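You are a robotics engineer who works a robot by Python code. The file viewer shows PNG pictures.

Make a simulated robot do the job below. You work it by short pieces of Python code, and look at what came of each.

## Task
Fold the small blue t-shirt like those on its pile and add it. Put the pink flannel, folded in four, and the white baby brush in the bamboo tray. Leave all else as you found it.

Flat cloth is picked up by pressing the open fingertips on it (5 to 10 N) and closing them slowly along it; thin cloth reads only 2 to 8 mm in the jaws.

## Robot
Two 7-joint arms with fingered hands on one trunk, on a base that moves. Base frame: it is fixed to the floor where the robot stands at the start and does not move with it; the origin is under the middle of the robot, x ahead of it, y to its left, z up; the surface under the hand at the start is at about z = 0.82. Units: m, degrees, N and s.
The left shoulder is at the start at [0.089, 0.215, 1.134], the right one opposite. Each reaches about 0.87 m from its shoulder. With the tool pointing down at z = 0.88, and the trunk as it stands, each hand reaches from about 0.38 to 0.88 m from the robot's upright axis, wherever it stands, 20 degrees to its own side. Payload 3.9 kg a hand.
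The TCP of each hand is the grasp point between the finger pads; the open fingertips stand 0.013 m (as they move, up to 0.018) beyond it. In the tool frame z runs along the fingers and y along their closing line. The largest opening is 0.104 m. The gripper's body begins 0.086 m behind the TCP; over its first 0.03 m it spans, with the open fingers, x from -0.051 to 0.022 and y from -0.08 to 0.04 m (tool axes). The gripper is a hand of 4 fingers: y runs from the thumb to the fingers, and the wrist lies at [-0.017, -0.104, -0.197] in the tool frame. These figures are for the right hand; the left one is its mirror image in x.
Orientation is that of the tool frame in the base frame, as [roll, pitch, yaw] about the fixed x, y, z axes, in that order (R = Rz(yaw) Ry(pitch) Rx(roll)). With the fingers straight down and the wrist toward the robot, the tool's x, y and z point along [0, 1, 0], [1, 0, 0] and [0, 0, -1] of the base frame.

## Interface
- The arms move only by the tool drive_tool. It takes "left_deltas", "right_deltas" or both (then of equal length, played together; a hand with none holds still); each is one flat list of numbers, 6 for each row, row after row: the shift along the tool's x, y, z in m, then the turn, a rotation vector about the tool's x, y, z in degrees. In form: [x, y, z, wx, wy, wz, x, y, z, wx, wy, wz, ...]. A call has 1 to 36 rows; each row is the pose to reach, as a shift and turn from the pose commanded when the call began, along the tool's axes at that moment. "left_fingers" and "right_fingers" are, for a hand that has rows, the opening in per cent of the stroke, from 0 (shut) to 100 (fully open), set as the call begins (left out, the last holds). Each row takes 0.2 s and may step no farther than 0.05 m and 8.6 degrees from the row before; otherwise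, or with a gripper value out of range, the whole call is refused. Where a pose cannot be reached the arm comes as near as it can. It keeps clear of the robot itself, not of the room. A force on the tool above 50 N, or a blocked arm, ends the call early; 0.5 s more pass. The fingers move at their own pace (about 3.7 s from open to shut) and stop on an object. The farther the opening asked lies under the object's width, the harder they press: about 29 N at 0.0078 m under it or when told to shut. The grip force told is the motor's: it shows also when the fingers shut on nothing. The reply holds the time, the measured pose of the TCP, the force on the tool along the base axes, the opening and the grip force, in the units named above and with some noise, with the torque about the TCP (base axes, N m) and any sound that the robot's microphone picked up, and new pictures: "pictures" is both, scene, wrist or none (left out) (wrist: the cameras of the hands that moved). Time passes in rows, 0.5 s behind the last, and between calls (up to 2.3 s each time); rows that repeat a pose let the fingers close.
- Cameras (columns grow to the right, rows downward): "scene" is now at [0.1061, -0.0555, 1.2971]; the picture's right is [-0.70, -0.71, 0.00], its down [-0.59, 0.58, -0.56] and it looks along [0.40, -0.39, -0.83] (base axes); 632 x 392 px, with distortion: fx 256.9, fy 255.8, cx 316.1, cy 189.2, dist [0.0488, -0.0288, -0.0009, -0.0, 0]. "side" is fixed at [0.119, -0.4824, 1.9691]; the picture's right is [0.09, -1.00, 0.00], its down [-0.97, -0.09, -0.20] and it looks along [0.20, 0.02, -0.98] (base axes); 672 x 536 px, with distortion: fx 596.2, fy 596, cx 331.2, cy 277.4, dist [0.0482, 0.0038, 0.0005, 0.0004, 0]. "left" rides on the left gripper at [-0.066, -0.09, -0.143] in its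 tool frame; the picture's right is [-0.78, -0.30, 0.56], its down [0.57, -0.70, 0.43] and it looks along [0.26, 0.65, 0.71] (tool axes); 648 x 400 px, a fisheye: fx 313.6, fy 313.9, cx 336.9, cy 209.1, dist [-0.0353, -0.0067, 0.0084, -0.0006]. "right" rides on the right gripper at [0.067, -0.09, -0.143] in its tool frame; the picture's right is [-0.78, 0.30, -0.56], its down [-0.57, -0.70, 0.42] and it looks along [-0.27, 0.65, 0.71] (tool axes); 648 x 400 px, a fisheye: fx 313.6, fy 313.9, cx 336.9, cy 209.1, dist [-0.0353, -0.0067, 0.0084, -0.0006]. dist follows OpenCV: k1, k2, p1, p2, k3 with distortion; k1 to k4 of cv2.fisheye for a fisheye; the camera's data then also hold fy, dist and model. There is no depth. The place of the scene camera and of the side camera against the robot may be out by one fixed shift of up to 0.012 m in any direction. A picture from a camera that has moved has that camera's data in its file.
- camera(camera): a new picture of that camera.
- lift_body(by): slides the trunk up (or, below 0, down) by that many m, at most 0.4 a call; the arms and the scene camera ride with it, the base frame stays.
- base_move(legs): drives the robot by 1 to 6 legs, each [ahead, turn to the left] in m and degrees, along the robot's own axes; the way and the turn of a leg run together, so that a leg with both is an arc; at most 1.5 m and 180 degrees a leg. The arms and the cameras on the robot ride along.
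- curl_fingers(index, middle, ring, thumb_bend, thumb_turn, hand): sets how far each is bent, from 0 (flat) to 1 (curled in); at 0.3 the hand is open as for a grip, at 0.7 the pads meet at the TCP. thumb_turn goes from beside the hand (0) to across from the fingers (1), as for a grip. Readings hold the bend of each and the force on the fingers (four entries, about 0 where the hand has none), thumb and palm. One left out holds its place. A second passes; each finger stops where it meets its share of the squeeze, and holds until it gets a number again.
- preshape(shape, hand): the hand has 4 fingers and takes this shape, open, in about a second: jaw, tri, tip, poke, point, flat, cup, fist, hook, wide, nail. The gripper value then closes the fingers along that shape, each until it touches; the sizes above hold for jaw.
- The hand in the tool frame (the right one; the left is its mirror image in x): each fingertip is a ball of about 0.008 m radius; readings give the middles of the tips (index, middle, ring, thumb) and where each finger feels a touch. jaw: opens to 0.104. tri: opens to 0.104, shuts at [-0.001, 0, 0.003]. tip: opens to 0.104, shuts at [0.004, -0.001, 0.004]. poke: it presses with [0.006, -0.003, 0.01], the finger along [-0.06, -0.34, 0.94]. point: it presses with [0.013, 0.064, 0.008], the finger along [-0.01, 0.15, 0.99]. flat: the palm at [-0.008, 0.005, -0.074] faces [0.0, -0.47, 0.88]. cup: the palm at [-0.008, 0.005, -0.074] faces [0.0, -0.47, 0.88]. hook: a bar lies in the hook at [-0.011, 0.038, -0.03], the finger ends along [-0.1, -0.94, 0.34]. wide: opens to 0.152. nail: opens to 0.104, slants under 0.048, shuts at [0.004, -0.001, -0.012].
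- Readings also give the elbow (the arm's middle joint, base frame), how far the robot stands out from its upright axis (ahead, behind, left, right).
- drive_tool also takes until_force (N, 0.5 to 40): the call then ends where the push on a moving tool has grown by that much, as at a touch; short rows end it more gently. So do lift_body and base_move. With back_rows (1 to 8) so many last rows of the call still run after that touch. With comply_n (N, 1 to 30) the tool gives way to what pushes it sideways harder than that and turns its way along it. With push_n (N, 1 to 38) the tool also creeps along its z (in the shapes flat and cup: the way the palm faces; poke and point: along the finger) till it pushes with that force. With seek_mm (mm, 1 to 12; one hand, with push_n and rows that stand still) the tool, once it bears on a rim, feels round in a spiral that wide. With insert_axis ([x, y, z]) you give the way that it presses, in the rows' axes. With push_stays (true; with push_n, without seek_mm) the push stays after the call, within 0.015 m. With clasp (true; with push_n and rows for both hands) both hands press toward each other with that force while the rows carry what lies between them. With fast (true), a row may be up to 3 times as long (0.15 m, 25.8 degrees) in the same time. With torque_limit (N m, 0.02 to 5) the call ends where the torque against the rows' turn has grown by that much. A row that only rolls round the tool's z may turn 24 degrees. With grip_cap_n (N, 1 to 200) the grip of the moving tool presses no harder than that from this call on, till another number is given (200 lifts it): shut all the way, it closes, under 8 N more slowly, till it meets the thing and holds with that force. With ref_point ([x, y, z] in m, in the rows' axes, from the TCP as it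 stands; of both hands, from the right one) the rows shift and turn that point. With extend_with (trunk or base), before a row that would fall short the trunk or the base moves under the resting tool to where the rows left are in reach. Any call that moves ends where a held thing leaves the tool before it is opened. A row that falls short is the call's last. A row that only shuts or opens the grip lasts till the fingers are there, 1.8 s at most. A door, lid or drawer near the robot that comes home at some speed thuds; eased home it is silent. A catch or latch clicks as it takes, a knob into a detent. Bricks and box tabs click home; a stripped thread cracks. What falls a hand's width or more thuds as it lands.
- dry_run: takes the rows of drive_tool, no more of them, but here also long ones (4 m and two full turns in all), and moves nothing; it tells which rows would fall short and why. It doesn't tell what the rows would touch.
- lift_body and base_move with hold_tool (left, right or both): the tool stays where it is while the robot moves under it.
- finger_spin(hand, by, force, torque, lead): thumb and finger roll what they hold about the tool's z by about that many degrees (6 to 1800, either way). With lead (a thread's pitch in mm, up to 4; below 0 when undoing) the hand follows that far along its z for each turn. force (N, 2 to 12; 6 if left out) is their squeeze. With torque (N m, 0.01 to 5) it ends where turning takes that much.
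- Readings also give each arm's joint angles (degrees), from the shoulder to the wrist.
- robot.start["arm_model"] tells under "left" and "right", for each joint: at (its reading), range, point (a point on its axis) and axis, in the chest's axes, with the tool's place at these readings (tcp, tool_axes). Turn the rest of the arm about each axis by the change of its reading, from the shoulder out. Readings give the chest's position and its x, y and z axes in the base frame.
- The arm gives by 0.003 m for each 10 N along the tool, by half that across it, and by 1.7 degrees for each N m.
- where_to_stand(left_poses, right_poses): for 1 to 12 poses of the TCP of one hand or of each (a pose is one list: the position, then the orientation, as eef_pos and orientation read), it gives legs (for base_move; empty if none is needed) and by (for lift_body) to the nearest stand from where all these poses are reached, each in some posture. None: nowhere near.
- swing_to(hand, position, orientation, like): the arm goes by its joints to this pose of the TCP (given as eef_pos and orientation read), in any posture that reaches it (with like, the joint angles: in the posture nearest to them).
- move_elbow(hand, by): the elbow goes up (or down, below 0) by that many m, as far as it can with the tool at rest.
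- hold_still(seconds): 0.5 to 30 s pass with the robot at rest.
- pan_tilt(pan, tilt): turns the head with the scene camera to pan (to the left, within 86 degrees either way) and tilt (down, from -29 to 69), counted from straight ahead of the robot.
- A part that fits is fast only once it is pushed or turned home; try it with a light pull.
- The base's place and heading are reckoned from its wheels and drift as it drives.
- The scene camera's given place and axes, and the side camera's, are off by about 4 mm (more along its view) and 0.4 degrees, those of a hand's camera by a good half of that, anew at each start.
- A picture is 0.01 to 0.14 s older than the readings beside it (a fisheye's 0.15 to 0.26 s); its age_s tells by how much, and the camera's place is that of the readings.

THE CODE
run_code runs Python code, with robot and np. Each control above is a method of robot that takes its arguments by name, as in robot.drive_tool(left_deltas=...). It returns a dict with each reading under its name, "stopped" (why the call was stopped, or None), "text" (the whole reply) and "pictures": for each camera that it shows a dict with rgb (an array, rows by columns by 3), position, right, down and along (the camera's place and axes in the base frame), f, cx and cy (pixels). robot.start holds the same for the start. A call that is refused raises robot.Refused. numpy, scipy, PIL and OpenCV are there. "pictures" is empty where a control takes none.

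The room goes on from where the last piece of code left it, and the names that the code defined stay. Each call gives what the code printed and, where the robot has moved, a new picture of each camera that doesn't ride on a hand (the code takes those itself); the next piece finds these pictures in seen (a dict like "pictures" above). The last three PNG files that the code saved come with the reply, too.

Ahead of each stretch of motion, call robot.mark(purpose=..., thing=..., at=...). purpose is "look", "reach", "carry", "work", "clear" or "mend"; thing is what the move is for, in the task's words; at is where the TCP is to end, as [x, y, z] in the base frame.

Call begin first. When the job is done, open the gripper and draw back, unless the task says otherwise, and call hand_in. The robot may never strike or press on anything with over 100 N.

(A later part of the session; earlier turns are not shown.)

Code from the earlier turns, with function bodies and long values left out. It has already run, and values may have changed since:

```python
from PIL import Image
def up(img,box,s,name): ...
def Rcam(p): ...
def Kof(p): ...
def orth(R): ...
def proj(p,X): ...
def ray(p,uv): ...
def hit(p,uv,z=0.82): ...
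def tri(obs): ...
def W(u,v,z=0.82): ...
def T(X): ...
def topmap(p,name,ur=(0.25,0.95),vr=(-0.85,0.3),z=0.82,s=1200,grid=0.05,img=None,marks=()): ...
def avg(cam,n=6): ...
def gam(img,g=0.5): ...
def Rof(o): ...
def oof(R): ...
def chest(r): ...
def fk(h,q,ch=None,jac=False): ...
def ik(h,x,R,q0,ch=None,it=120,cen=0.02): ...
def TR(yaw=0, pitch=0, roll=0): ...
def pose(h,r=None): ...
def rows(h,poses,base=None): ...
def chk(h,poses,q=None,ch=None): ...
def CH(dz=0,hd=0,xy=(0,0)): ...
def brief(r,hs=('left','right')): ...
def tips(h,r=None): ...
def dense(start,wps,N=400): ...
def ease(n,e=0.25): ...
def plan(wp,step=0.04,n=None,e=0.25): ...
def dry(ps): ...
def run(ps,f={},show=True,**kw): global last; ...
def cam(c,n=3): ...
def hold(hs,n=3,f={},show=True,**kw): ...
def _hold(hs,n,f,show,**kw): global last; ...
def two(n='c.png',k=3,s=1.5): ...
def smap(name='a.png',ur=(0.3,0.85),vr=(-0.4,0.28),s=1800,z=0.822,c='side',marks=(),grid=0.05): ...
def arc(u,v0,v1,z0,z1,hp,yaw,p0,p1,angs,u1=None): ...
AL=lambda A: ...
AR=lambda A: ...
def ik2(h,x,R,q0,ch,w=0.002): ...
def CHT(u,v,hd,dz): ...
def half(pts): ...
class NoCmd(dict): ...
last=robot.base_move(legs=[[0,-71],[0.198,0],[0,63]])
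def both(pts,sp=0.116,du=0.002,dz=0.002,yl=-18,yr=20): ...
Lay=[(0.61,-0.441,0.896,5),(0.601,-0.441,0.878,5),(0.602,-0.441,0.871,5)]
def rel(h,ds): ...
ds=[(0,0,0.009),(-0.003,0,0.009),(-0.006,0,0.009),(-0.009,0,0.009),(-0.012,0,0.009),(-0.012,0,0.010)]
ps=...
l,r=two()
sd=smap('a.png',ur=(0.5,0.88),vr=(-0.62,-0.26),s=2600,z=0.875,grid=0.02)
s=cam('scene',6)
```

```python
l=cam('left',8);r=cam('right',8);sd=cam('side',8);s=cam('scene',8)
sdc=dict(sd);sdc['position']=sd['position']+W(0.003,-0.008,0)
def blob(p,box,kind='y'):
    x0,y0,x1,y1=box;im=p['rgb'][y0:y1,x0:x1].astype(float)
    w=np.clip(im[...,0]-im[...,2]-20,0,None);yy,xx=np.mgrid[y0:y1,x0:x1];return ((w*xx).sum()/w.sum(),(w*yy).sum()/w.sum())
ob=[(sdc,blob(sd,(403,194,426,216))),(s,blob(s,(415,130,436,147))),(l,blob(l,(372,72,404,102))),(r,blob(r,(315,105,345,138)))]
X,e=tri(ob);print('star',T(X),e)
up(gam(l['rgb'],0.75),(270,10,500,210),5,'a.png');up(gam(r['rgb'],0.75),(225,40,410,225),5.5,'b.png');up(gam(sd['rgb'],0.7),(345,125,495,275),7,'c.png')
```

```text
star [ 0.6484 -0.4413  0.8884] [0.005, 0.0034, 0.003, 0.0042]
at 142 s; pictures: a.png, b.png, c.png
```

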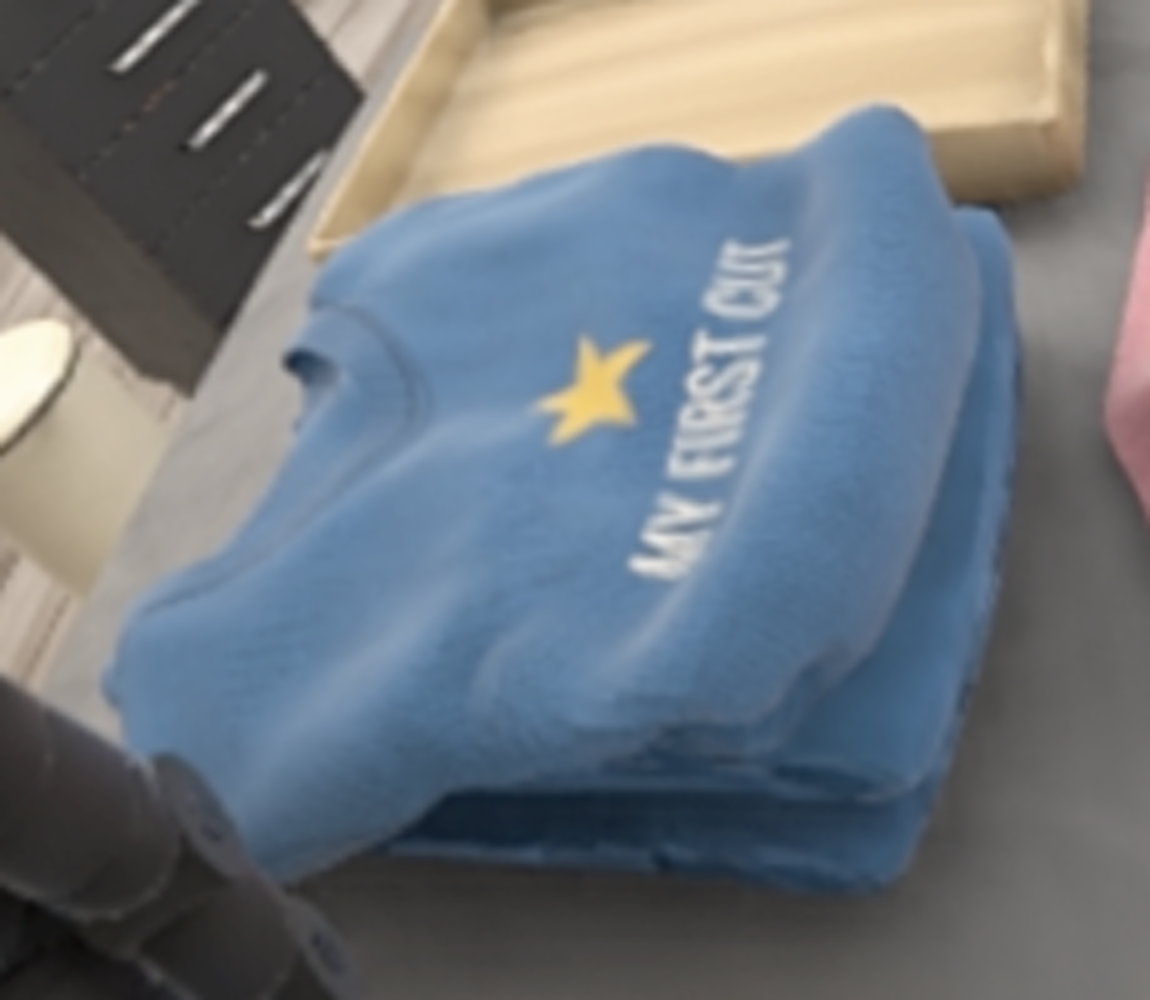

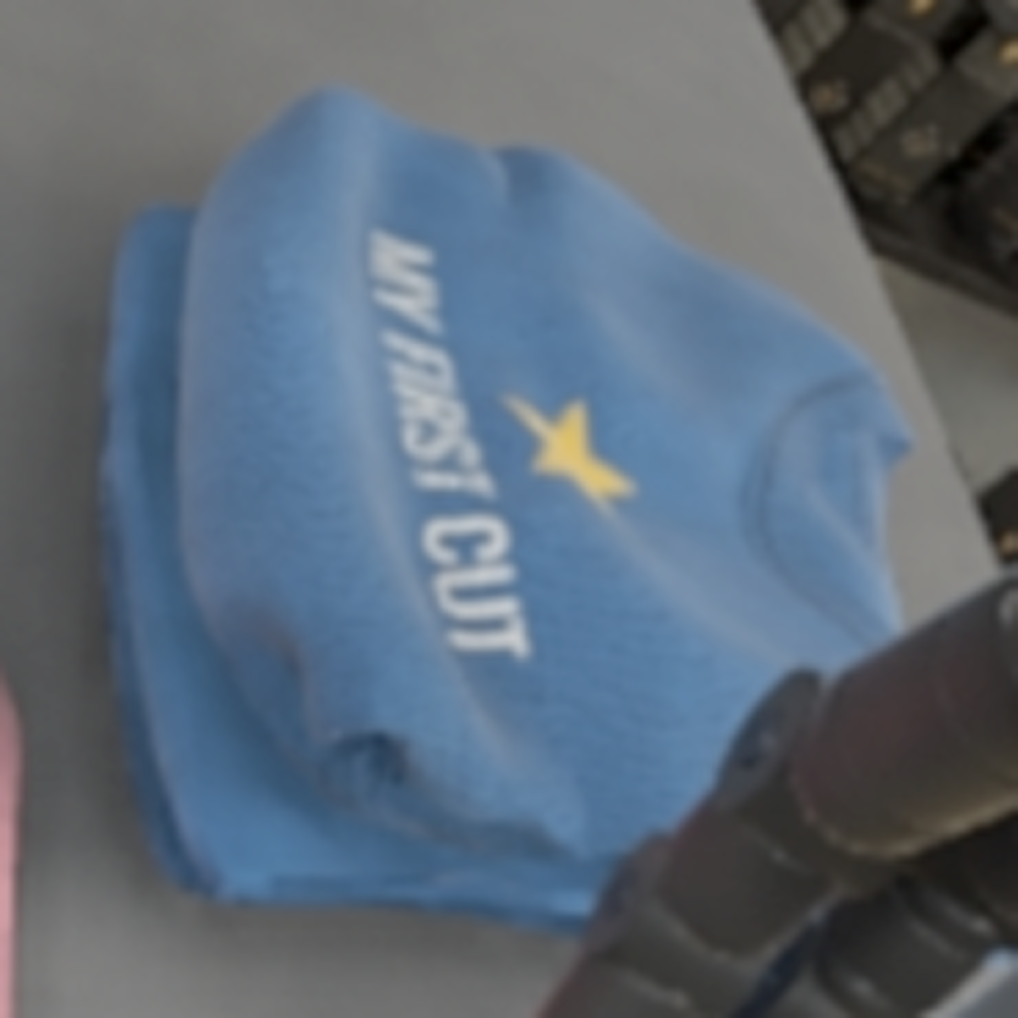

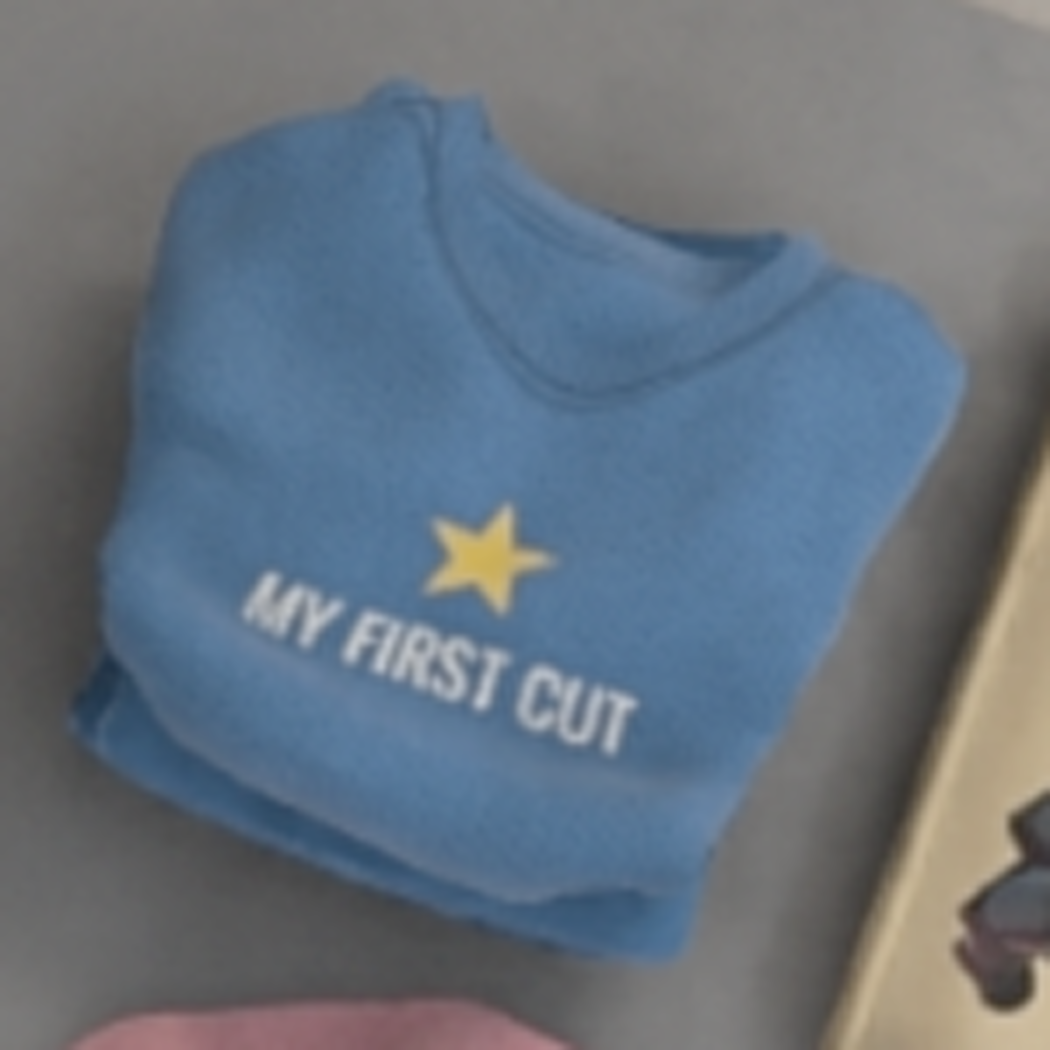

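```python
for k,ob in dict(wingL=[(sdc,(371,151)),(s,(373,121.5))],wingR=[(sdc,(482.5,177.5)),(s,(457,113.6))],collL=[(sdc,(413.5,138.5)),(s,(399,106))],neck=[(sdc,(428.5,183)),(s,(422,124.5)),(l,(355.5,92)),(r,(360,132))],
  M=[(sdc,(381,210)),(s,(405.3,147.5)),(l,(398,124)),(r,(295,83))],T=[(sdc,(434.5,227.5)),(s,(448,148)),(l,(419.5,59.5)),(r,(314,158))],
  trayNL=[(sdc,(465,279)),(s,(484.5,176))],trayFL=[(sdc,(508,157.5)),(s,(458,103.5))],trayFR=[(sdc,(602,190)),(s,(527,104))],trayNR=[(sdc,(563,311)),(s,(567,177))]).items():
    X,e=tri(ob);print(k,T(X).round(3),e)
```

```text
wingL [ 0.739 -0.325  0.854] [0.0013, 0.0013]
wingR [ 0.759 -0.549  0.872] [0.0013, 0.0013]
collL [ 0.786 -0.396  0.871] [0.0007, 0.0007]
neck [ 0.697 -0.446  0.887] [0.0109, 0.0057, 0.0023, 0.0078]
M [ 0.615 -0.387  0.889] [0.0051, 0.0018, 0.0035, 0.0082]
T [ 0.622 -0.493  0.883] [0.0055, 0.0027, 0.002, 0.0054]
trayNL [ 0.569 -0.586  0.84 ] [0.0032, 0.0032]
trayFL [ 0.832 -0.583  0.845] [0.0008, 0.0008]
trayFR [ 0.829 -0.774  0.851] [0.0017, 0.0017]
trayNR [ 0.576 -0.78   0.842] [0.0012, 0.0012]
at 142 s; pictures: none, as the robot has not moved
```

```python
QL=TR(6,0,-18);QR=TR(-6,0,18)
robot.mark(purpose='mend',thing='small blue t-shirt, tuck in its shoulders',at=list(W(0.735,-0.527,0.882)))
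ps=plan({'left':[(W(0.69,-0.275,0.915),TR(-5,0,-14)),(W(0.718,-0.297,0.863),QL)],'right':[(W(0.70,-0.60,0.93),TR(8,0,14)),(W(0.735,-0.572,0.880),QR)]},step=0.04)
end={'left':[(W(0.718,-0.33,0.872),QL),(W(0.718,-0.355,0.882),QL)],'right':[(W(0.735,-0.548,0.88),QR),(W(0.735,-0.527,0.882),QR)]}
if dry({h:ps[h]+end[h] for h in ps}):
    run(ps,{'left':38,'right':38});print(tips('left'),tips('right'))
    l,r=two();smap('a.png',ur=(0.5,0.88),vr=(-0.66,-0.22),s=2400,z=0.875,grid=0.02)
```

```text
dry: every row is in reach
t 145.2 stopped: None chest z 1.1798
  left T [ 0.7183 -0.2972  0.863 ] ori [179.7, 17.6, 78.8] F [-0.1, -0.7, 0.4] w 0.0396 gf 0.1 ff [0.1, 0.0, 0.0, 0.0, 0.1, 0.0] q [ 50.  25. -59.  86.  20. -68.  88.] elb [0.42 0.06 1.02]
  right T [ 0.7357 -0.5722  0.8794] ori [-179.7, -18.0, 67.3] F [-0.3, 1.1, 0.0] w 0.04 gf 0.0 ff [0.1, 0.0, 0.0, 0.0, 0.0, 0.1] q [  86.   64. -110.   77.  113.  -19.   24.] elb [ 0.32 -0.63  1.23]
   | left joints allow a turn about the tool's z of: [60.0, -80.0]
   | right joints allow a turn about the tool's z of: [0.0, 0.0]
[[ 0.7471 -0.3037  0.8617]
 [ 0.7445 -0.2853  0.856 ]
 [ 0.7437 -0.2633  0.8539]
 [ 0.6898 -0.3005  0.8602]] [[ 0.7637 -0.5652  0.8776]
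 [ 0.7624 -0.5843  0.8719]
 [ 0.7605 -0.6048  0.8691]
 [ 0.7074 -0.568   0.8769]]
at 145 s; pictures: scene, side, c.png, a.png
```

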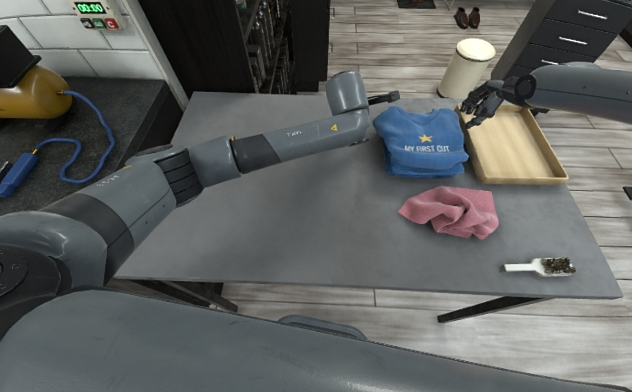

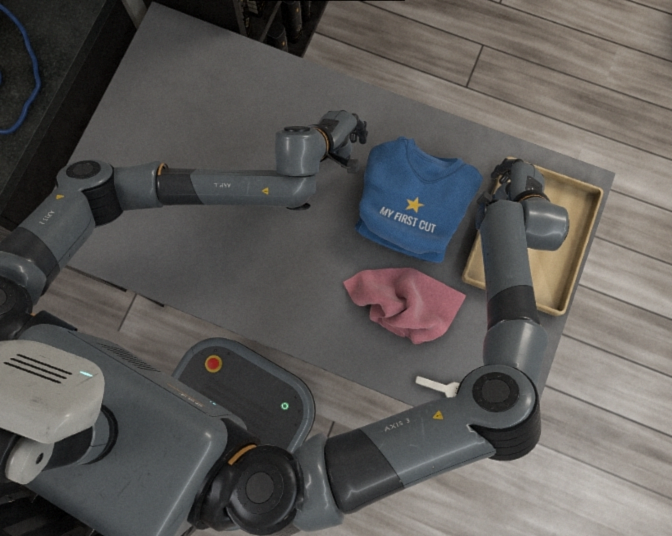

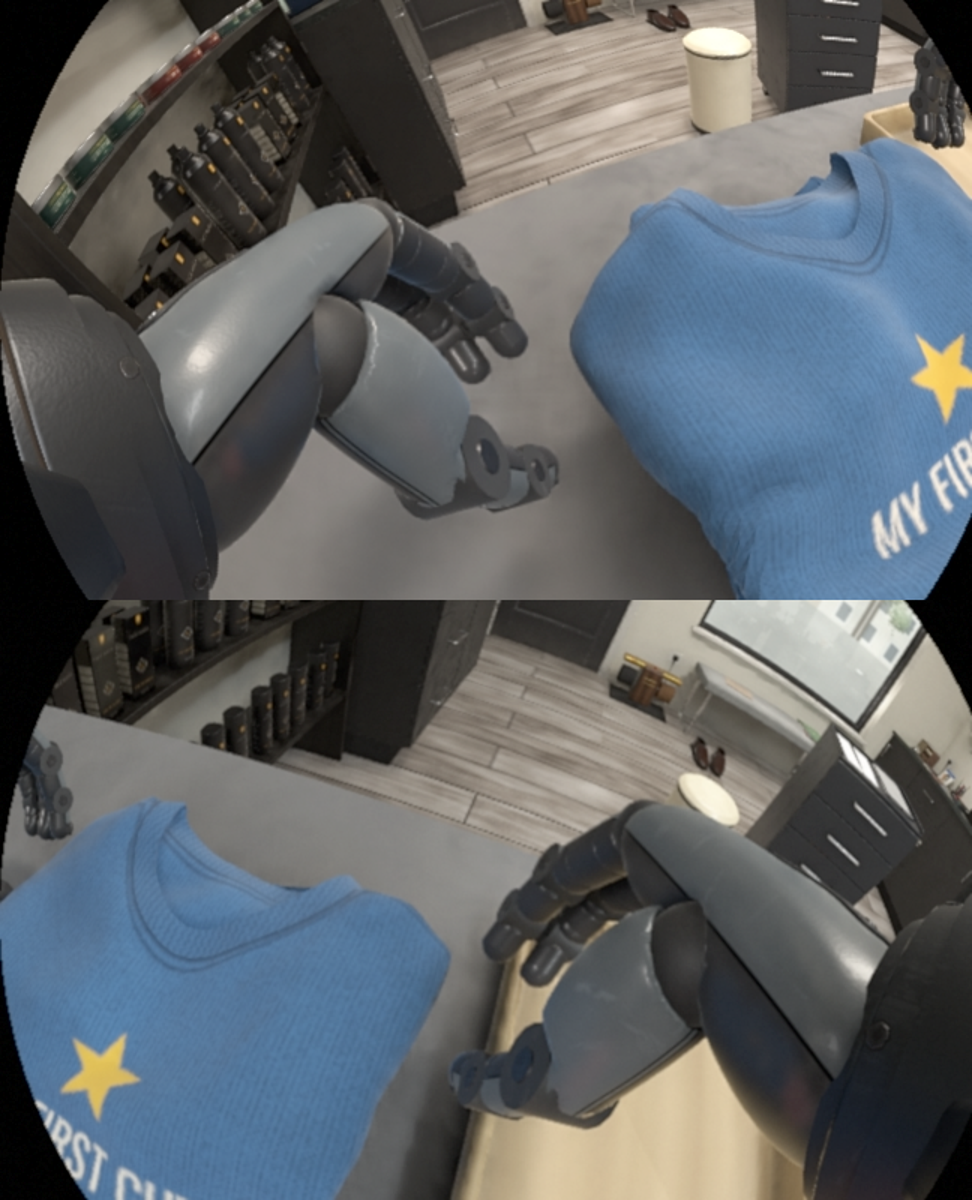

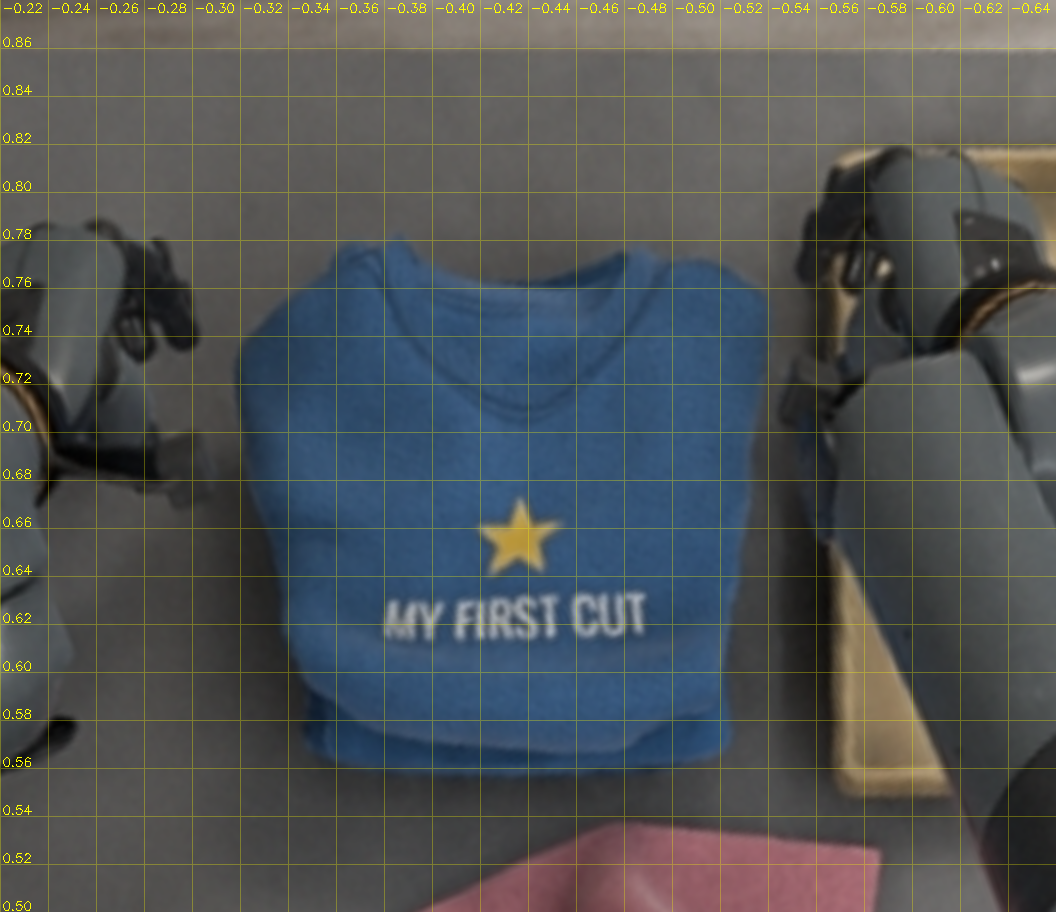

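```python
l,r=two()
smap('a.png',(0.3,0.92),(-0.82,0.25),1100,0.85,c='side')
smap('b.png',(0.3,0.92),(-0.82,0.25),1100,0.85,c='scene')
brief(last)
```

```text
t 145.2 stopped: None chest z 1.1798
  left T [ 0.7183 -0.2972  0.863 ] ori [179.7, 17.6, 78.8] F [-0.1, -0.7, 0.4] w 0.0396 gf 0.1 ff [0.1, 0.0, 0.0, 0.0, 0.1, 0.0] q [ 50.  25. -59.  86.  20. -68.  88.] elb [0.42 0.06 1.02]
  right T [ 0.7357 -0.5722  0.8794] ori [-179.7, -18.0, 67.3] F [-0.3, 1.1, 0.0] w 0.04 gf 0.0 ff [0.1, 0.0, 0.0, 0.0, 0.0, 0.1] q [  86.   64. -110.   77.  113.  -19.   24.] elb [ 0.32 -0.63  1.23]
   | left joints allow a turn about the tool's z of: [60.0, -80.0]
   | right joints allow a turn about the tool's z of: [0.0, 0.0]
at 145 s; pictures: c.png, a.png, b.png
```

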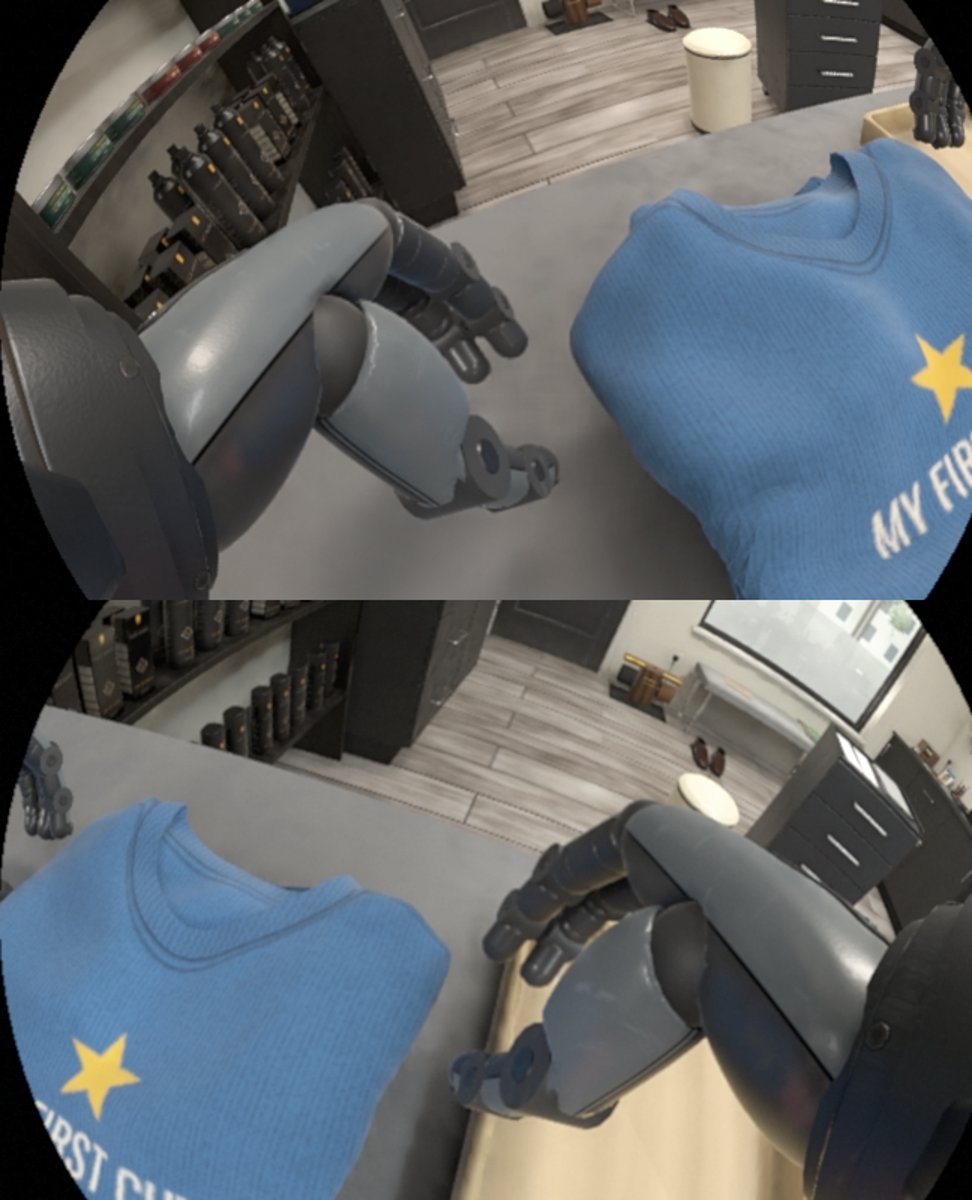

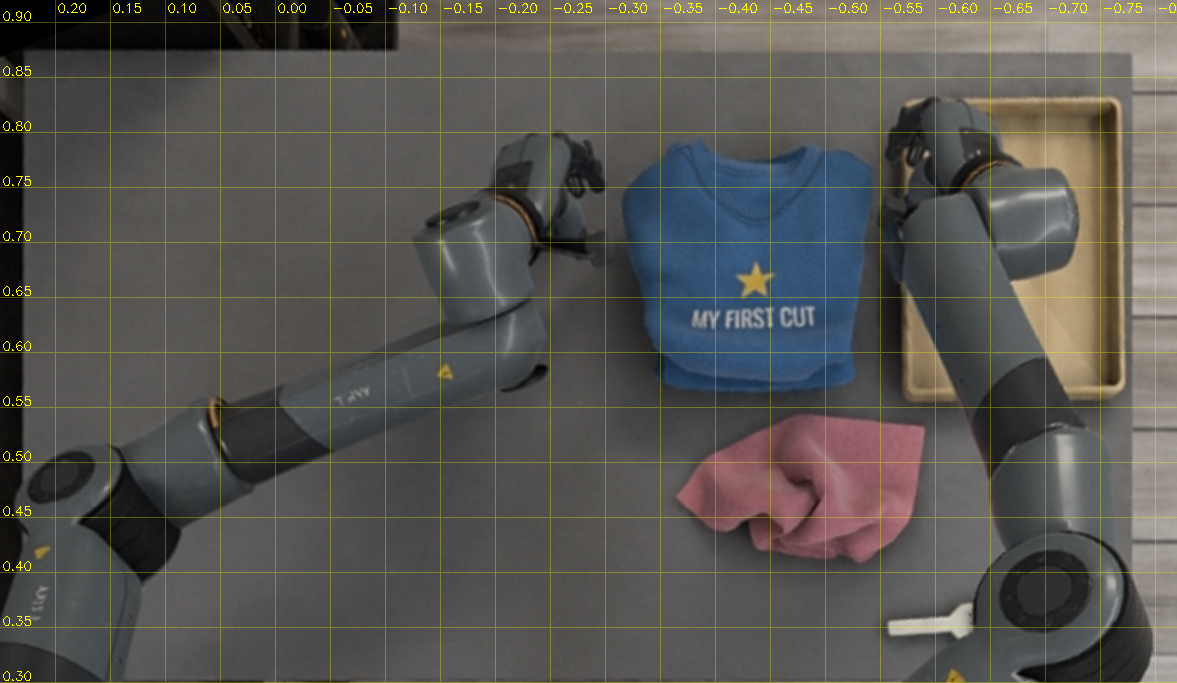

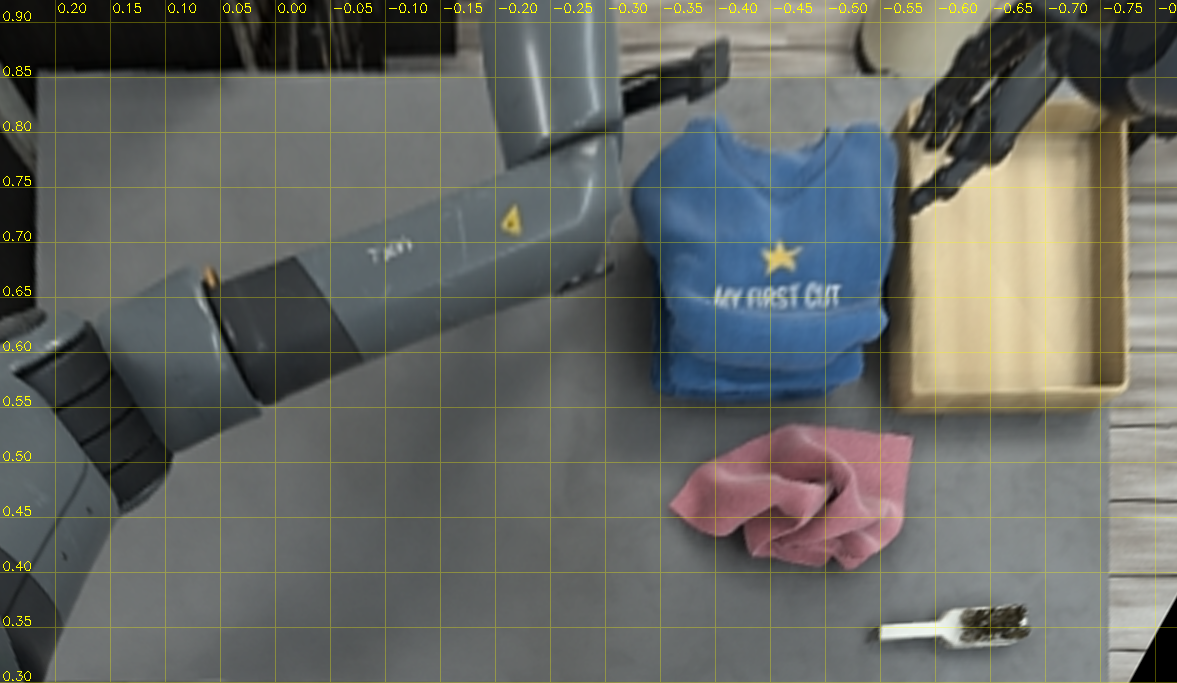

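```python
robot.mark(purpose="mend",thing="small blue t-shirt: tuck in its shoulders",at=list(map(float,W(0.718,-0.355,0.882))))
end={'left':[(W(0.718,-0.33,0.872),QL),(W(0.718,-0.355,0.882),QL)],'right':[(W(0.735,-0.548,0.88),QR),(W(0.735,-0.527,0.882),QR)]}
ps=plan(end,step=0.010)
print(len(ps['left']),dry(ps))
run(ps,until_force=5)
l,r=two()
smap('a.png',(0.5,0.88),(-0.68,-0.2),2000,0.87,c='side')
Image.fromarray(cam('scene')['rgb']).resize((1264,784),Image.BICUBIC).save('b.png')
```

```text
dry: every row is in reach
8 True
t 148.2 stopped: None chest z 1.1789
  left T [ 0.7188 -0.3549  0.882 ] ori [-179.9, 17.8, 79.2] F [0.1, -0.5, 0.2] w 0.0396 gf 0.1 ff [0.1, 0.1, 0.0, 0.0, 0.0, 0.1] q [ 56.  17. -60.  78.  22. -70.  90.] elb [0.43 0.01 1.04]
  right T [ 0.7349 -0.5272  0.8814] ori [179.8, -17.9, 67.4] F [-0.2, 0.4, -0.1] w 0.04 gf 0.1 ff [0.1, 0.0, 0.1, 0.1, 0.1, 0.0] q [  98.   58. -128.   84.  107.   -9.   42.] elb [ 0.33 -0.6   1.27]
   | left joints allow a turn about the tool's z of: [60.0, -60.0]
   | right joints allow a turn about the tool's z of: [0.0, 0.0]
at 148 s; pictures: scene, side, c.png, a.png, b.png
```

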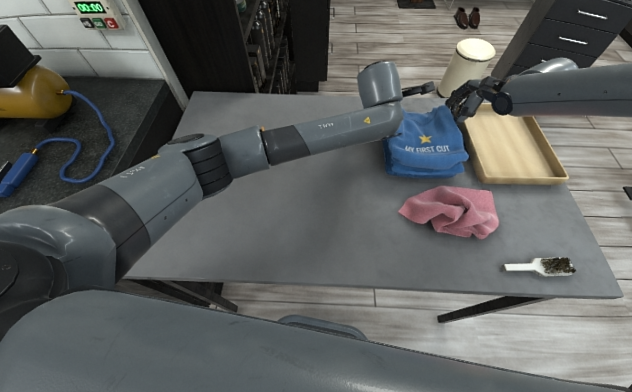

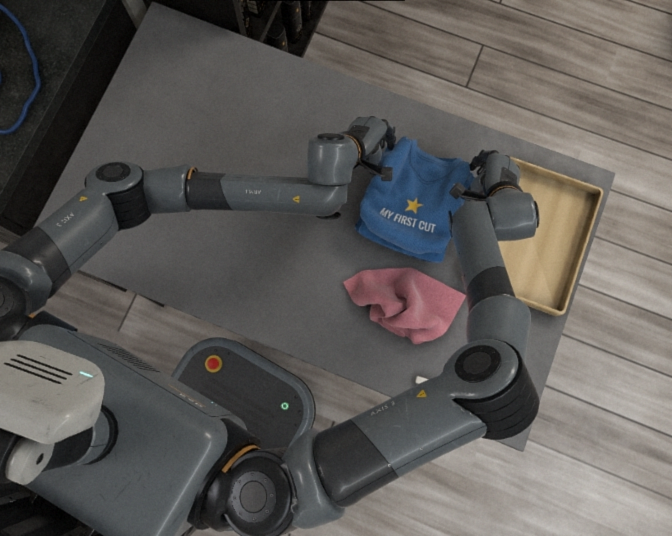

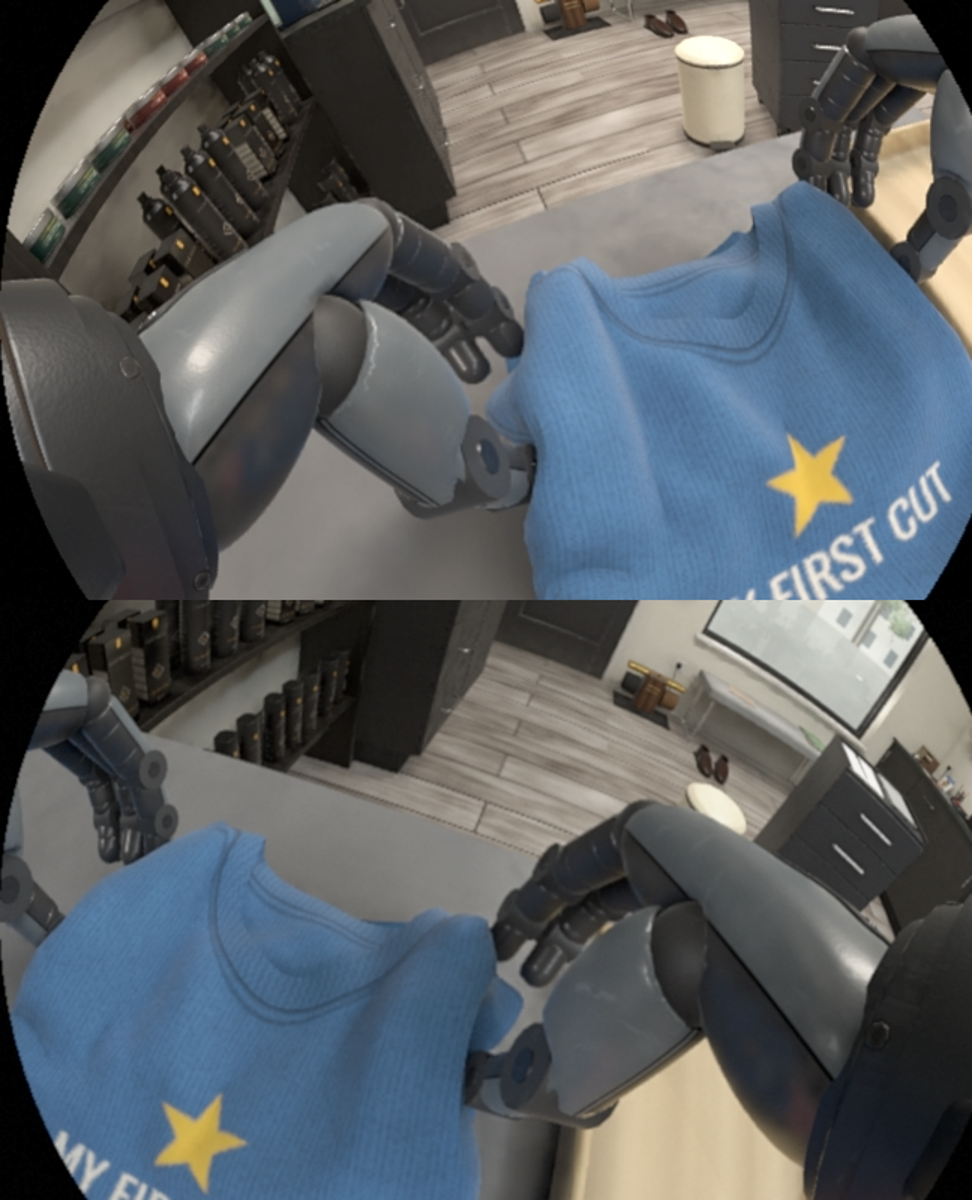

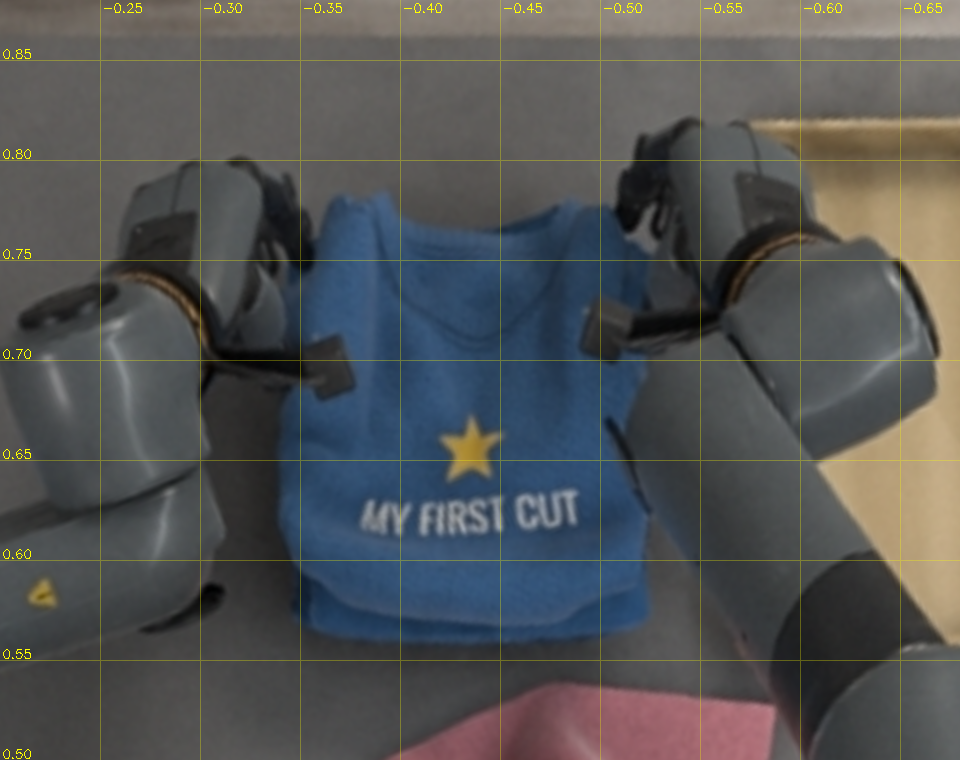

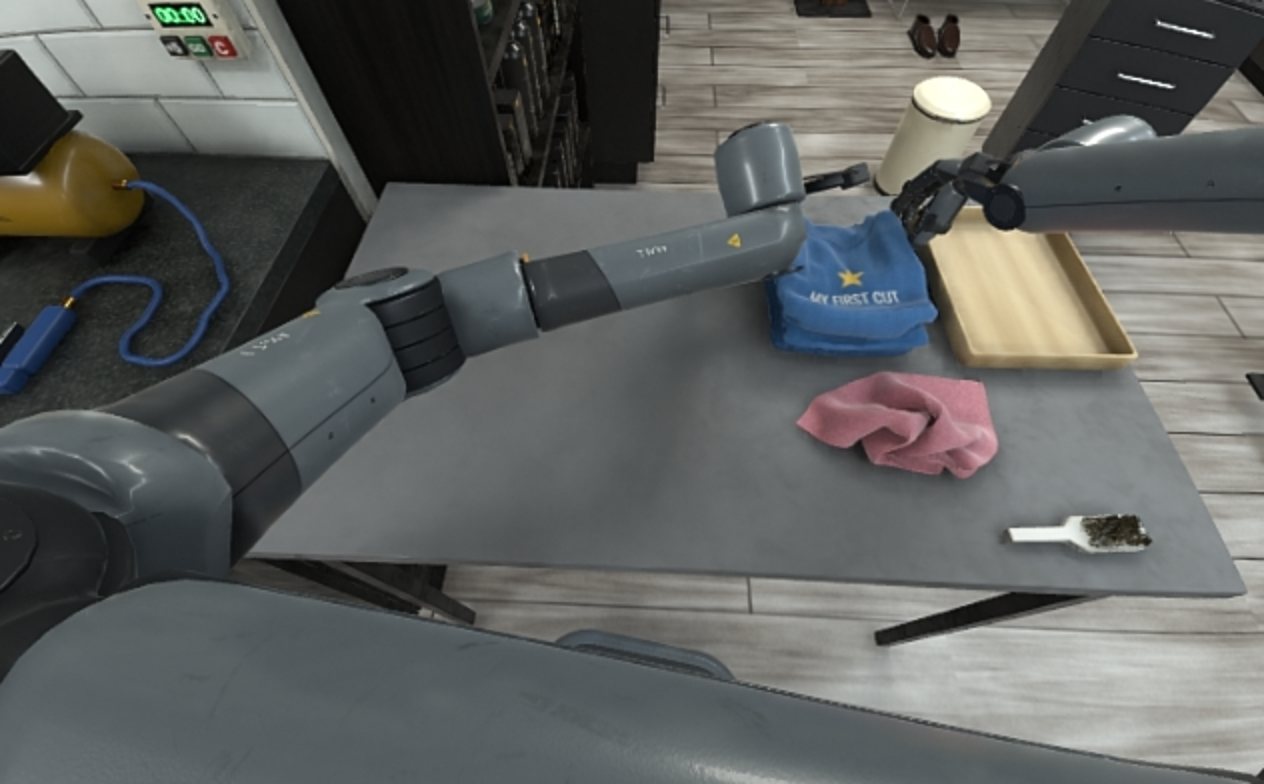

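```python
ps_=avg('side',8); pc_=avg('scene',8)
topmap(ps_,'a.png',ur=(0.37,0.6),vr=(-0.65,-0.32),s=3300,z=0.825,img=gam(ps_['rgb'],0.8))
topmap(pc_,'b.png',ur=(0.37,0.6),vr=(-0.65,-0.32),s=3300,z=0.825,img=gam(pc_['rgb'],0.9))
print(robot.start['arm_model']['right'])
```

```text
{'at': [-36.39, 62.64, 42.43, 136.28, 69.41, -72.34, 17.56], 'range': [[-66.0, 170.0], [-23.0, 147.0], [-147.0, 147.0], [2.0, 144.0], [-164.0, 164.0], [-115.0, 115.0], [-172.0, 172.0]], 'point': [[0.0698, -0.1533, 0.0001], [0.0577, -0.2217, 0.0039], [0.0216, -0.2952, -0.0246], [-0.0365, -0.4807, -0.0884], [0.073, -0.4766, -0.0604], [0.2986, -0.4681, 0.0204], [0.3315, -0.468, -0.0236]], 'axis': [[0.0, -0.9553, 0.2957], [-0.8051, 0.1754, 0.5666], [-0.4161, -0.8478, -0.3288], [-0.2313, -0.251, 0.9399], [0.9085, 0.2899, 0.301], [0.2444, -0.9528, 0.1798], [0.5985, 0.0024, -0.8011]], 'slides': [False, False, False, False, False, False, False], 'tcp': [0.4022, -0.4509, -0.1765], 'tool_axes': [[-0.0029, 1.0, 0.0008], [1.0, 0.0029, -0.0041], [-0.0041, 0.0008, -1.0]]}
at 148 s; pictures: a.png, b.png
```

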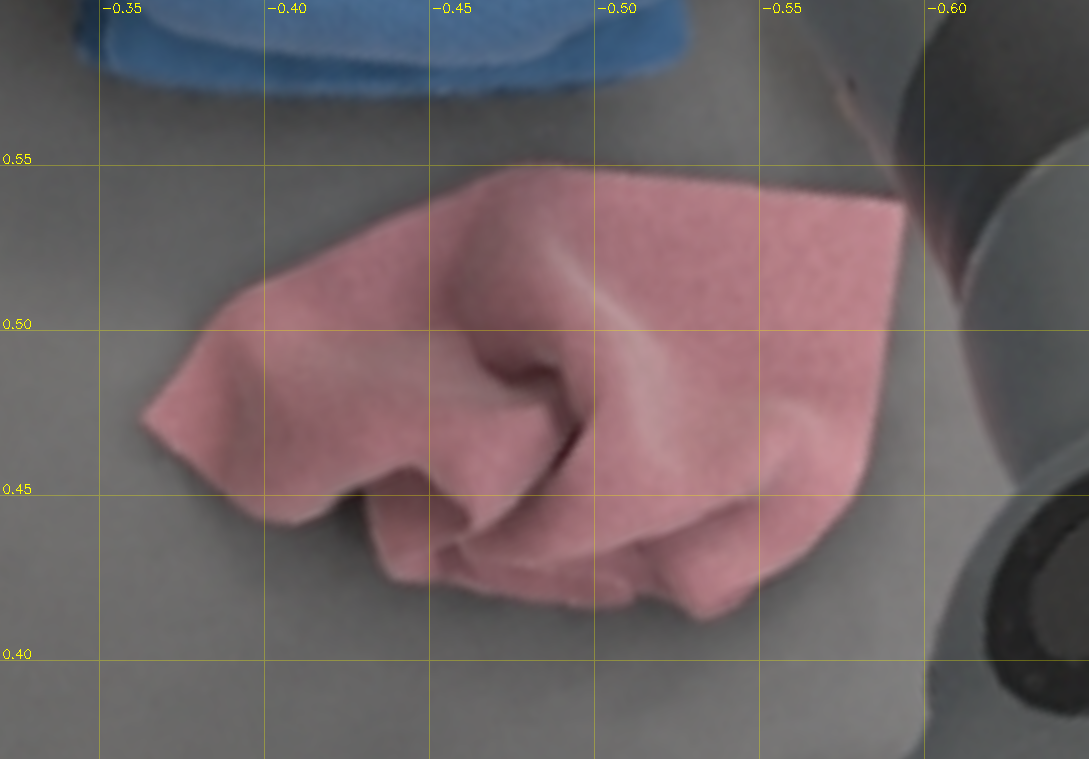

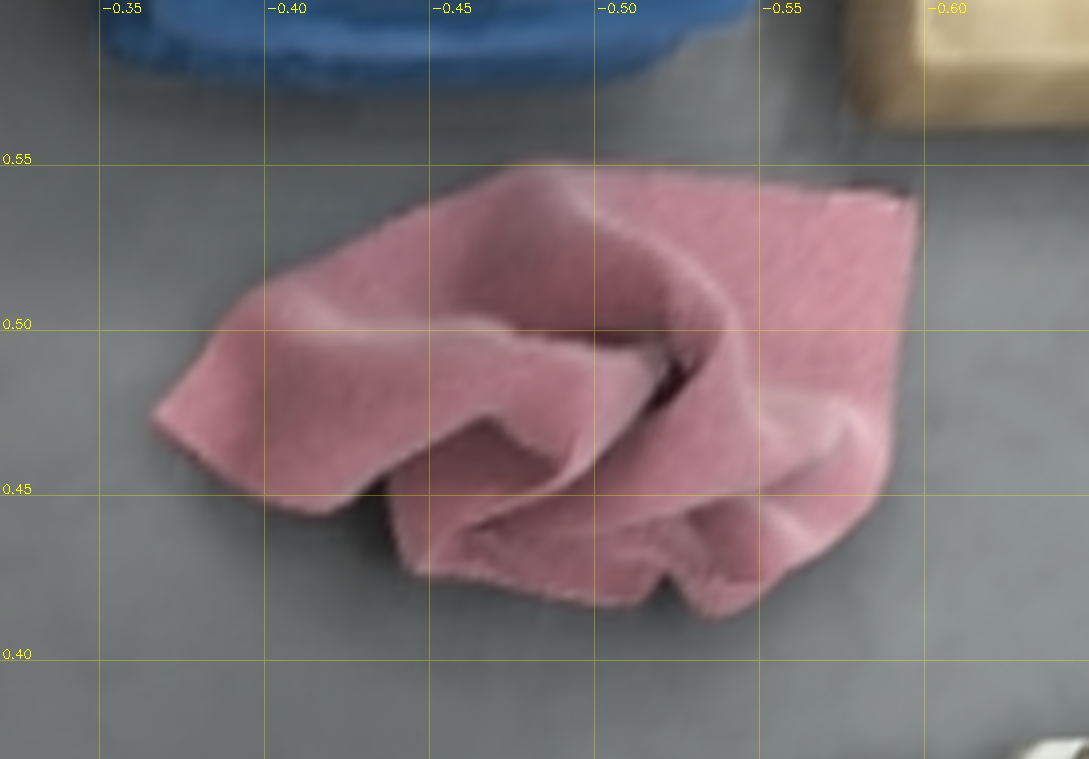

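```python
robot.mark(purpose="clear",thing="small blue t-shirt",at=list(map(float,W(0.69,-0.315,0.935))))
end={'left':[(W(0.716,-0.328,0.888),QL),(W(0.69,-0.315,0.935),TR(3,0,-12))],'right':[(W(0.733,-0.553,0.888),QR),(W(0.70,-0.575,0.935),TR(-6,0,10))]}
ps=plan(end,step=0.025)
print(len(ps['left']))
if dry(ps): run(ps)
l,r=two()
smap('a.png',(0.5,0.88),(-0.68,-0.2),2000,0.87,c='side')
Image.fromarray(cam('scene')['rgb']).resize((1264,784),Image.BICUBIC).save('b.png')
```

```text
5
dry: every row is in reach
t 149.7 stopped: None chest z 1.1792
  left T [ 0.6895 -0.3143  0.9351] ori [-179.8, 12.4, 76.7] F [0.3, -0.7, 0.5] w 0.0396 gf 0.0 ff [0.0, 0.0, 0.0, 0.0, 0.0, 0.1] q [ 57.  25. -58.  94.  27. -82.  85.] elb [0.44 0.05 1.05]
  right T [ 0.7001 -0.575   0.9353] ori [179.6, -9.8, 67.4] F [-0.2, 0.5, 0.0] w 0.04 gf 0.0 ff [0.1, 0.1, 0.0, 0.0, 0.0, 0.1] q [ 104.   72. -128.   95.   88.  -18.   51.] elb [ 0.28 -0.63  1.3 ]
   | left joints allow a turn about the tool's z of: [140.0, -90.0]
   | right joints allow a turn about the tool's z of: [120.0, 0.0]
at 150 s; pictures: scene, side, c.png, a.png, b.png
```

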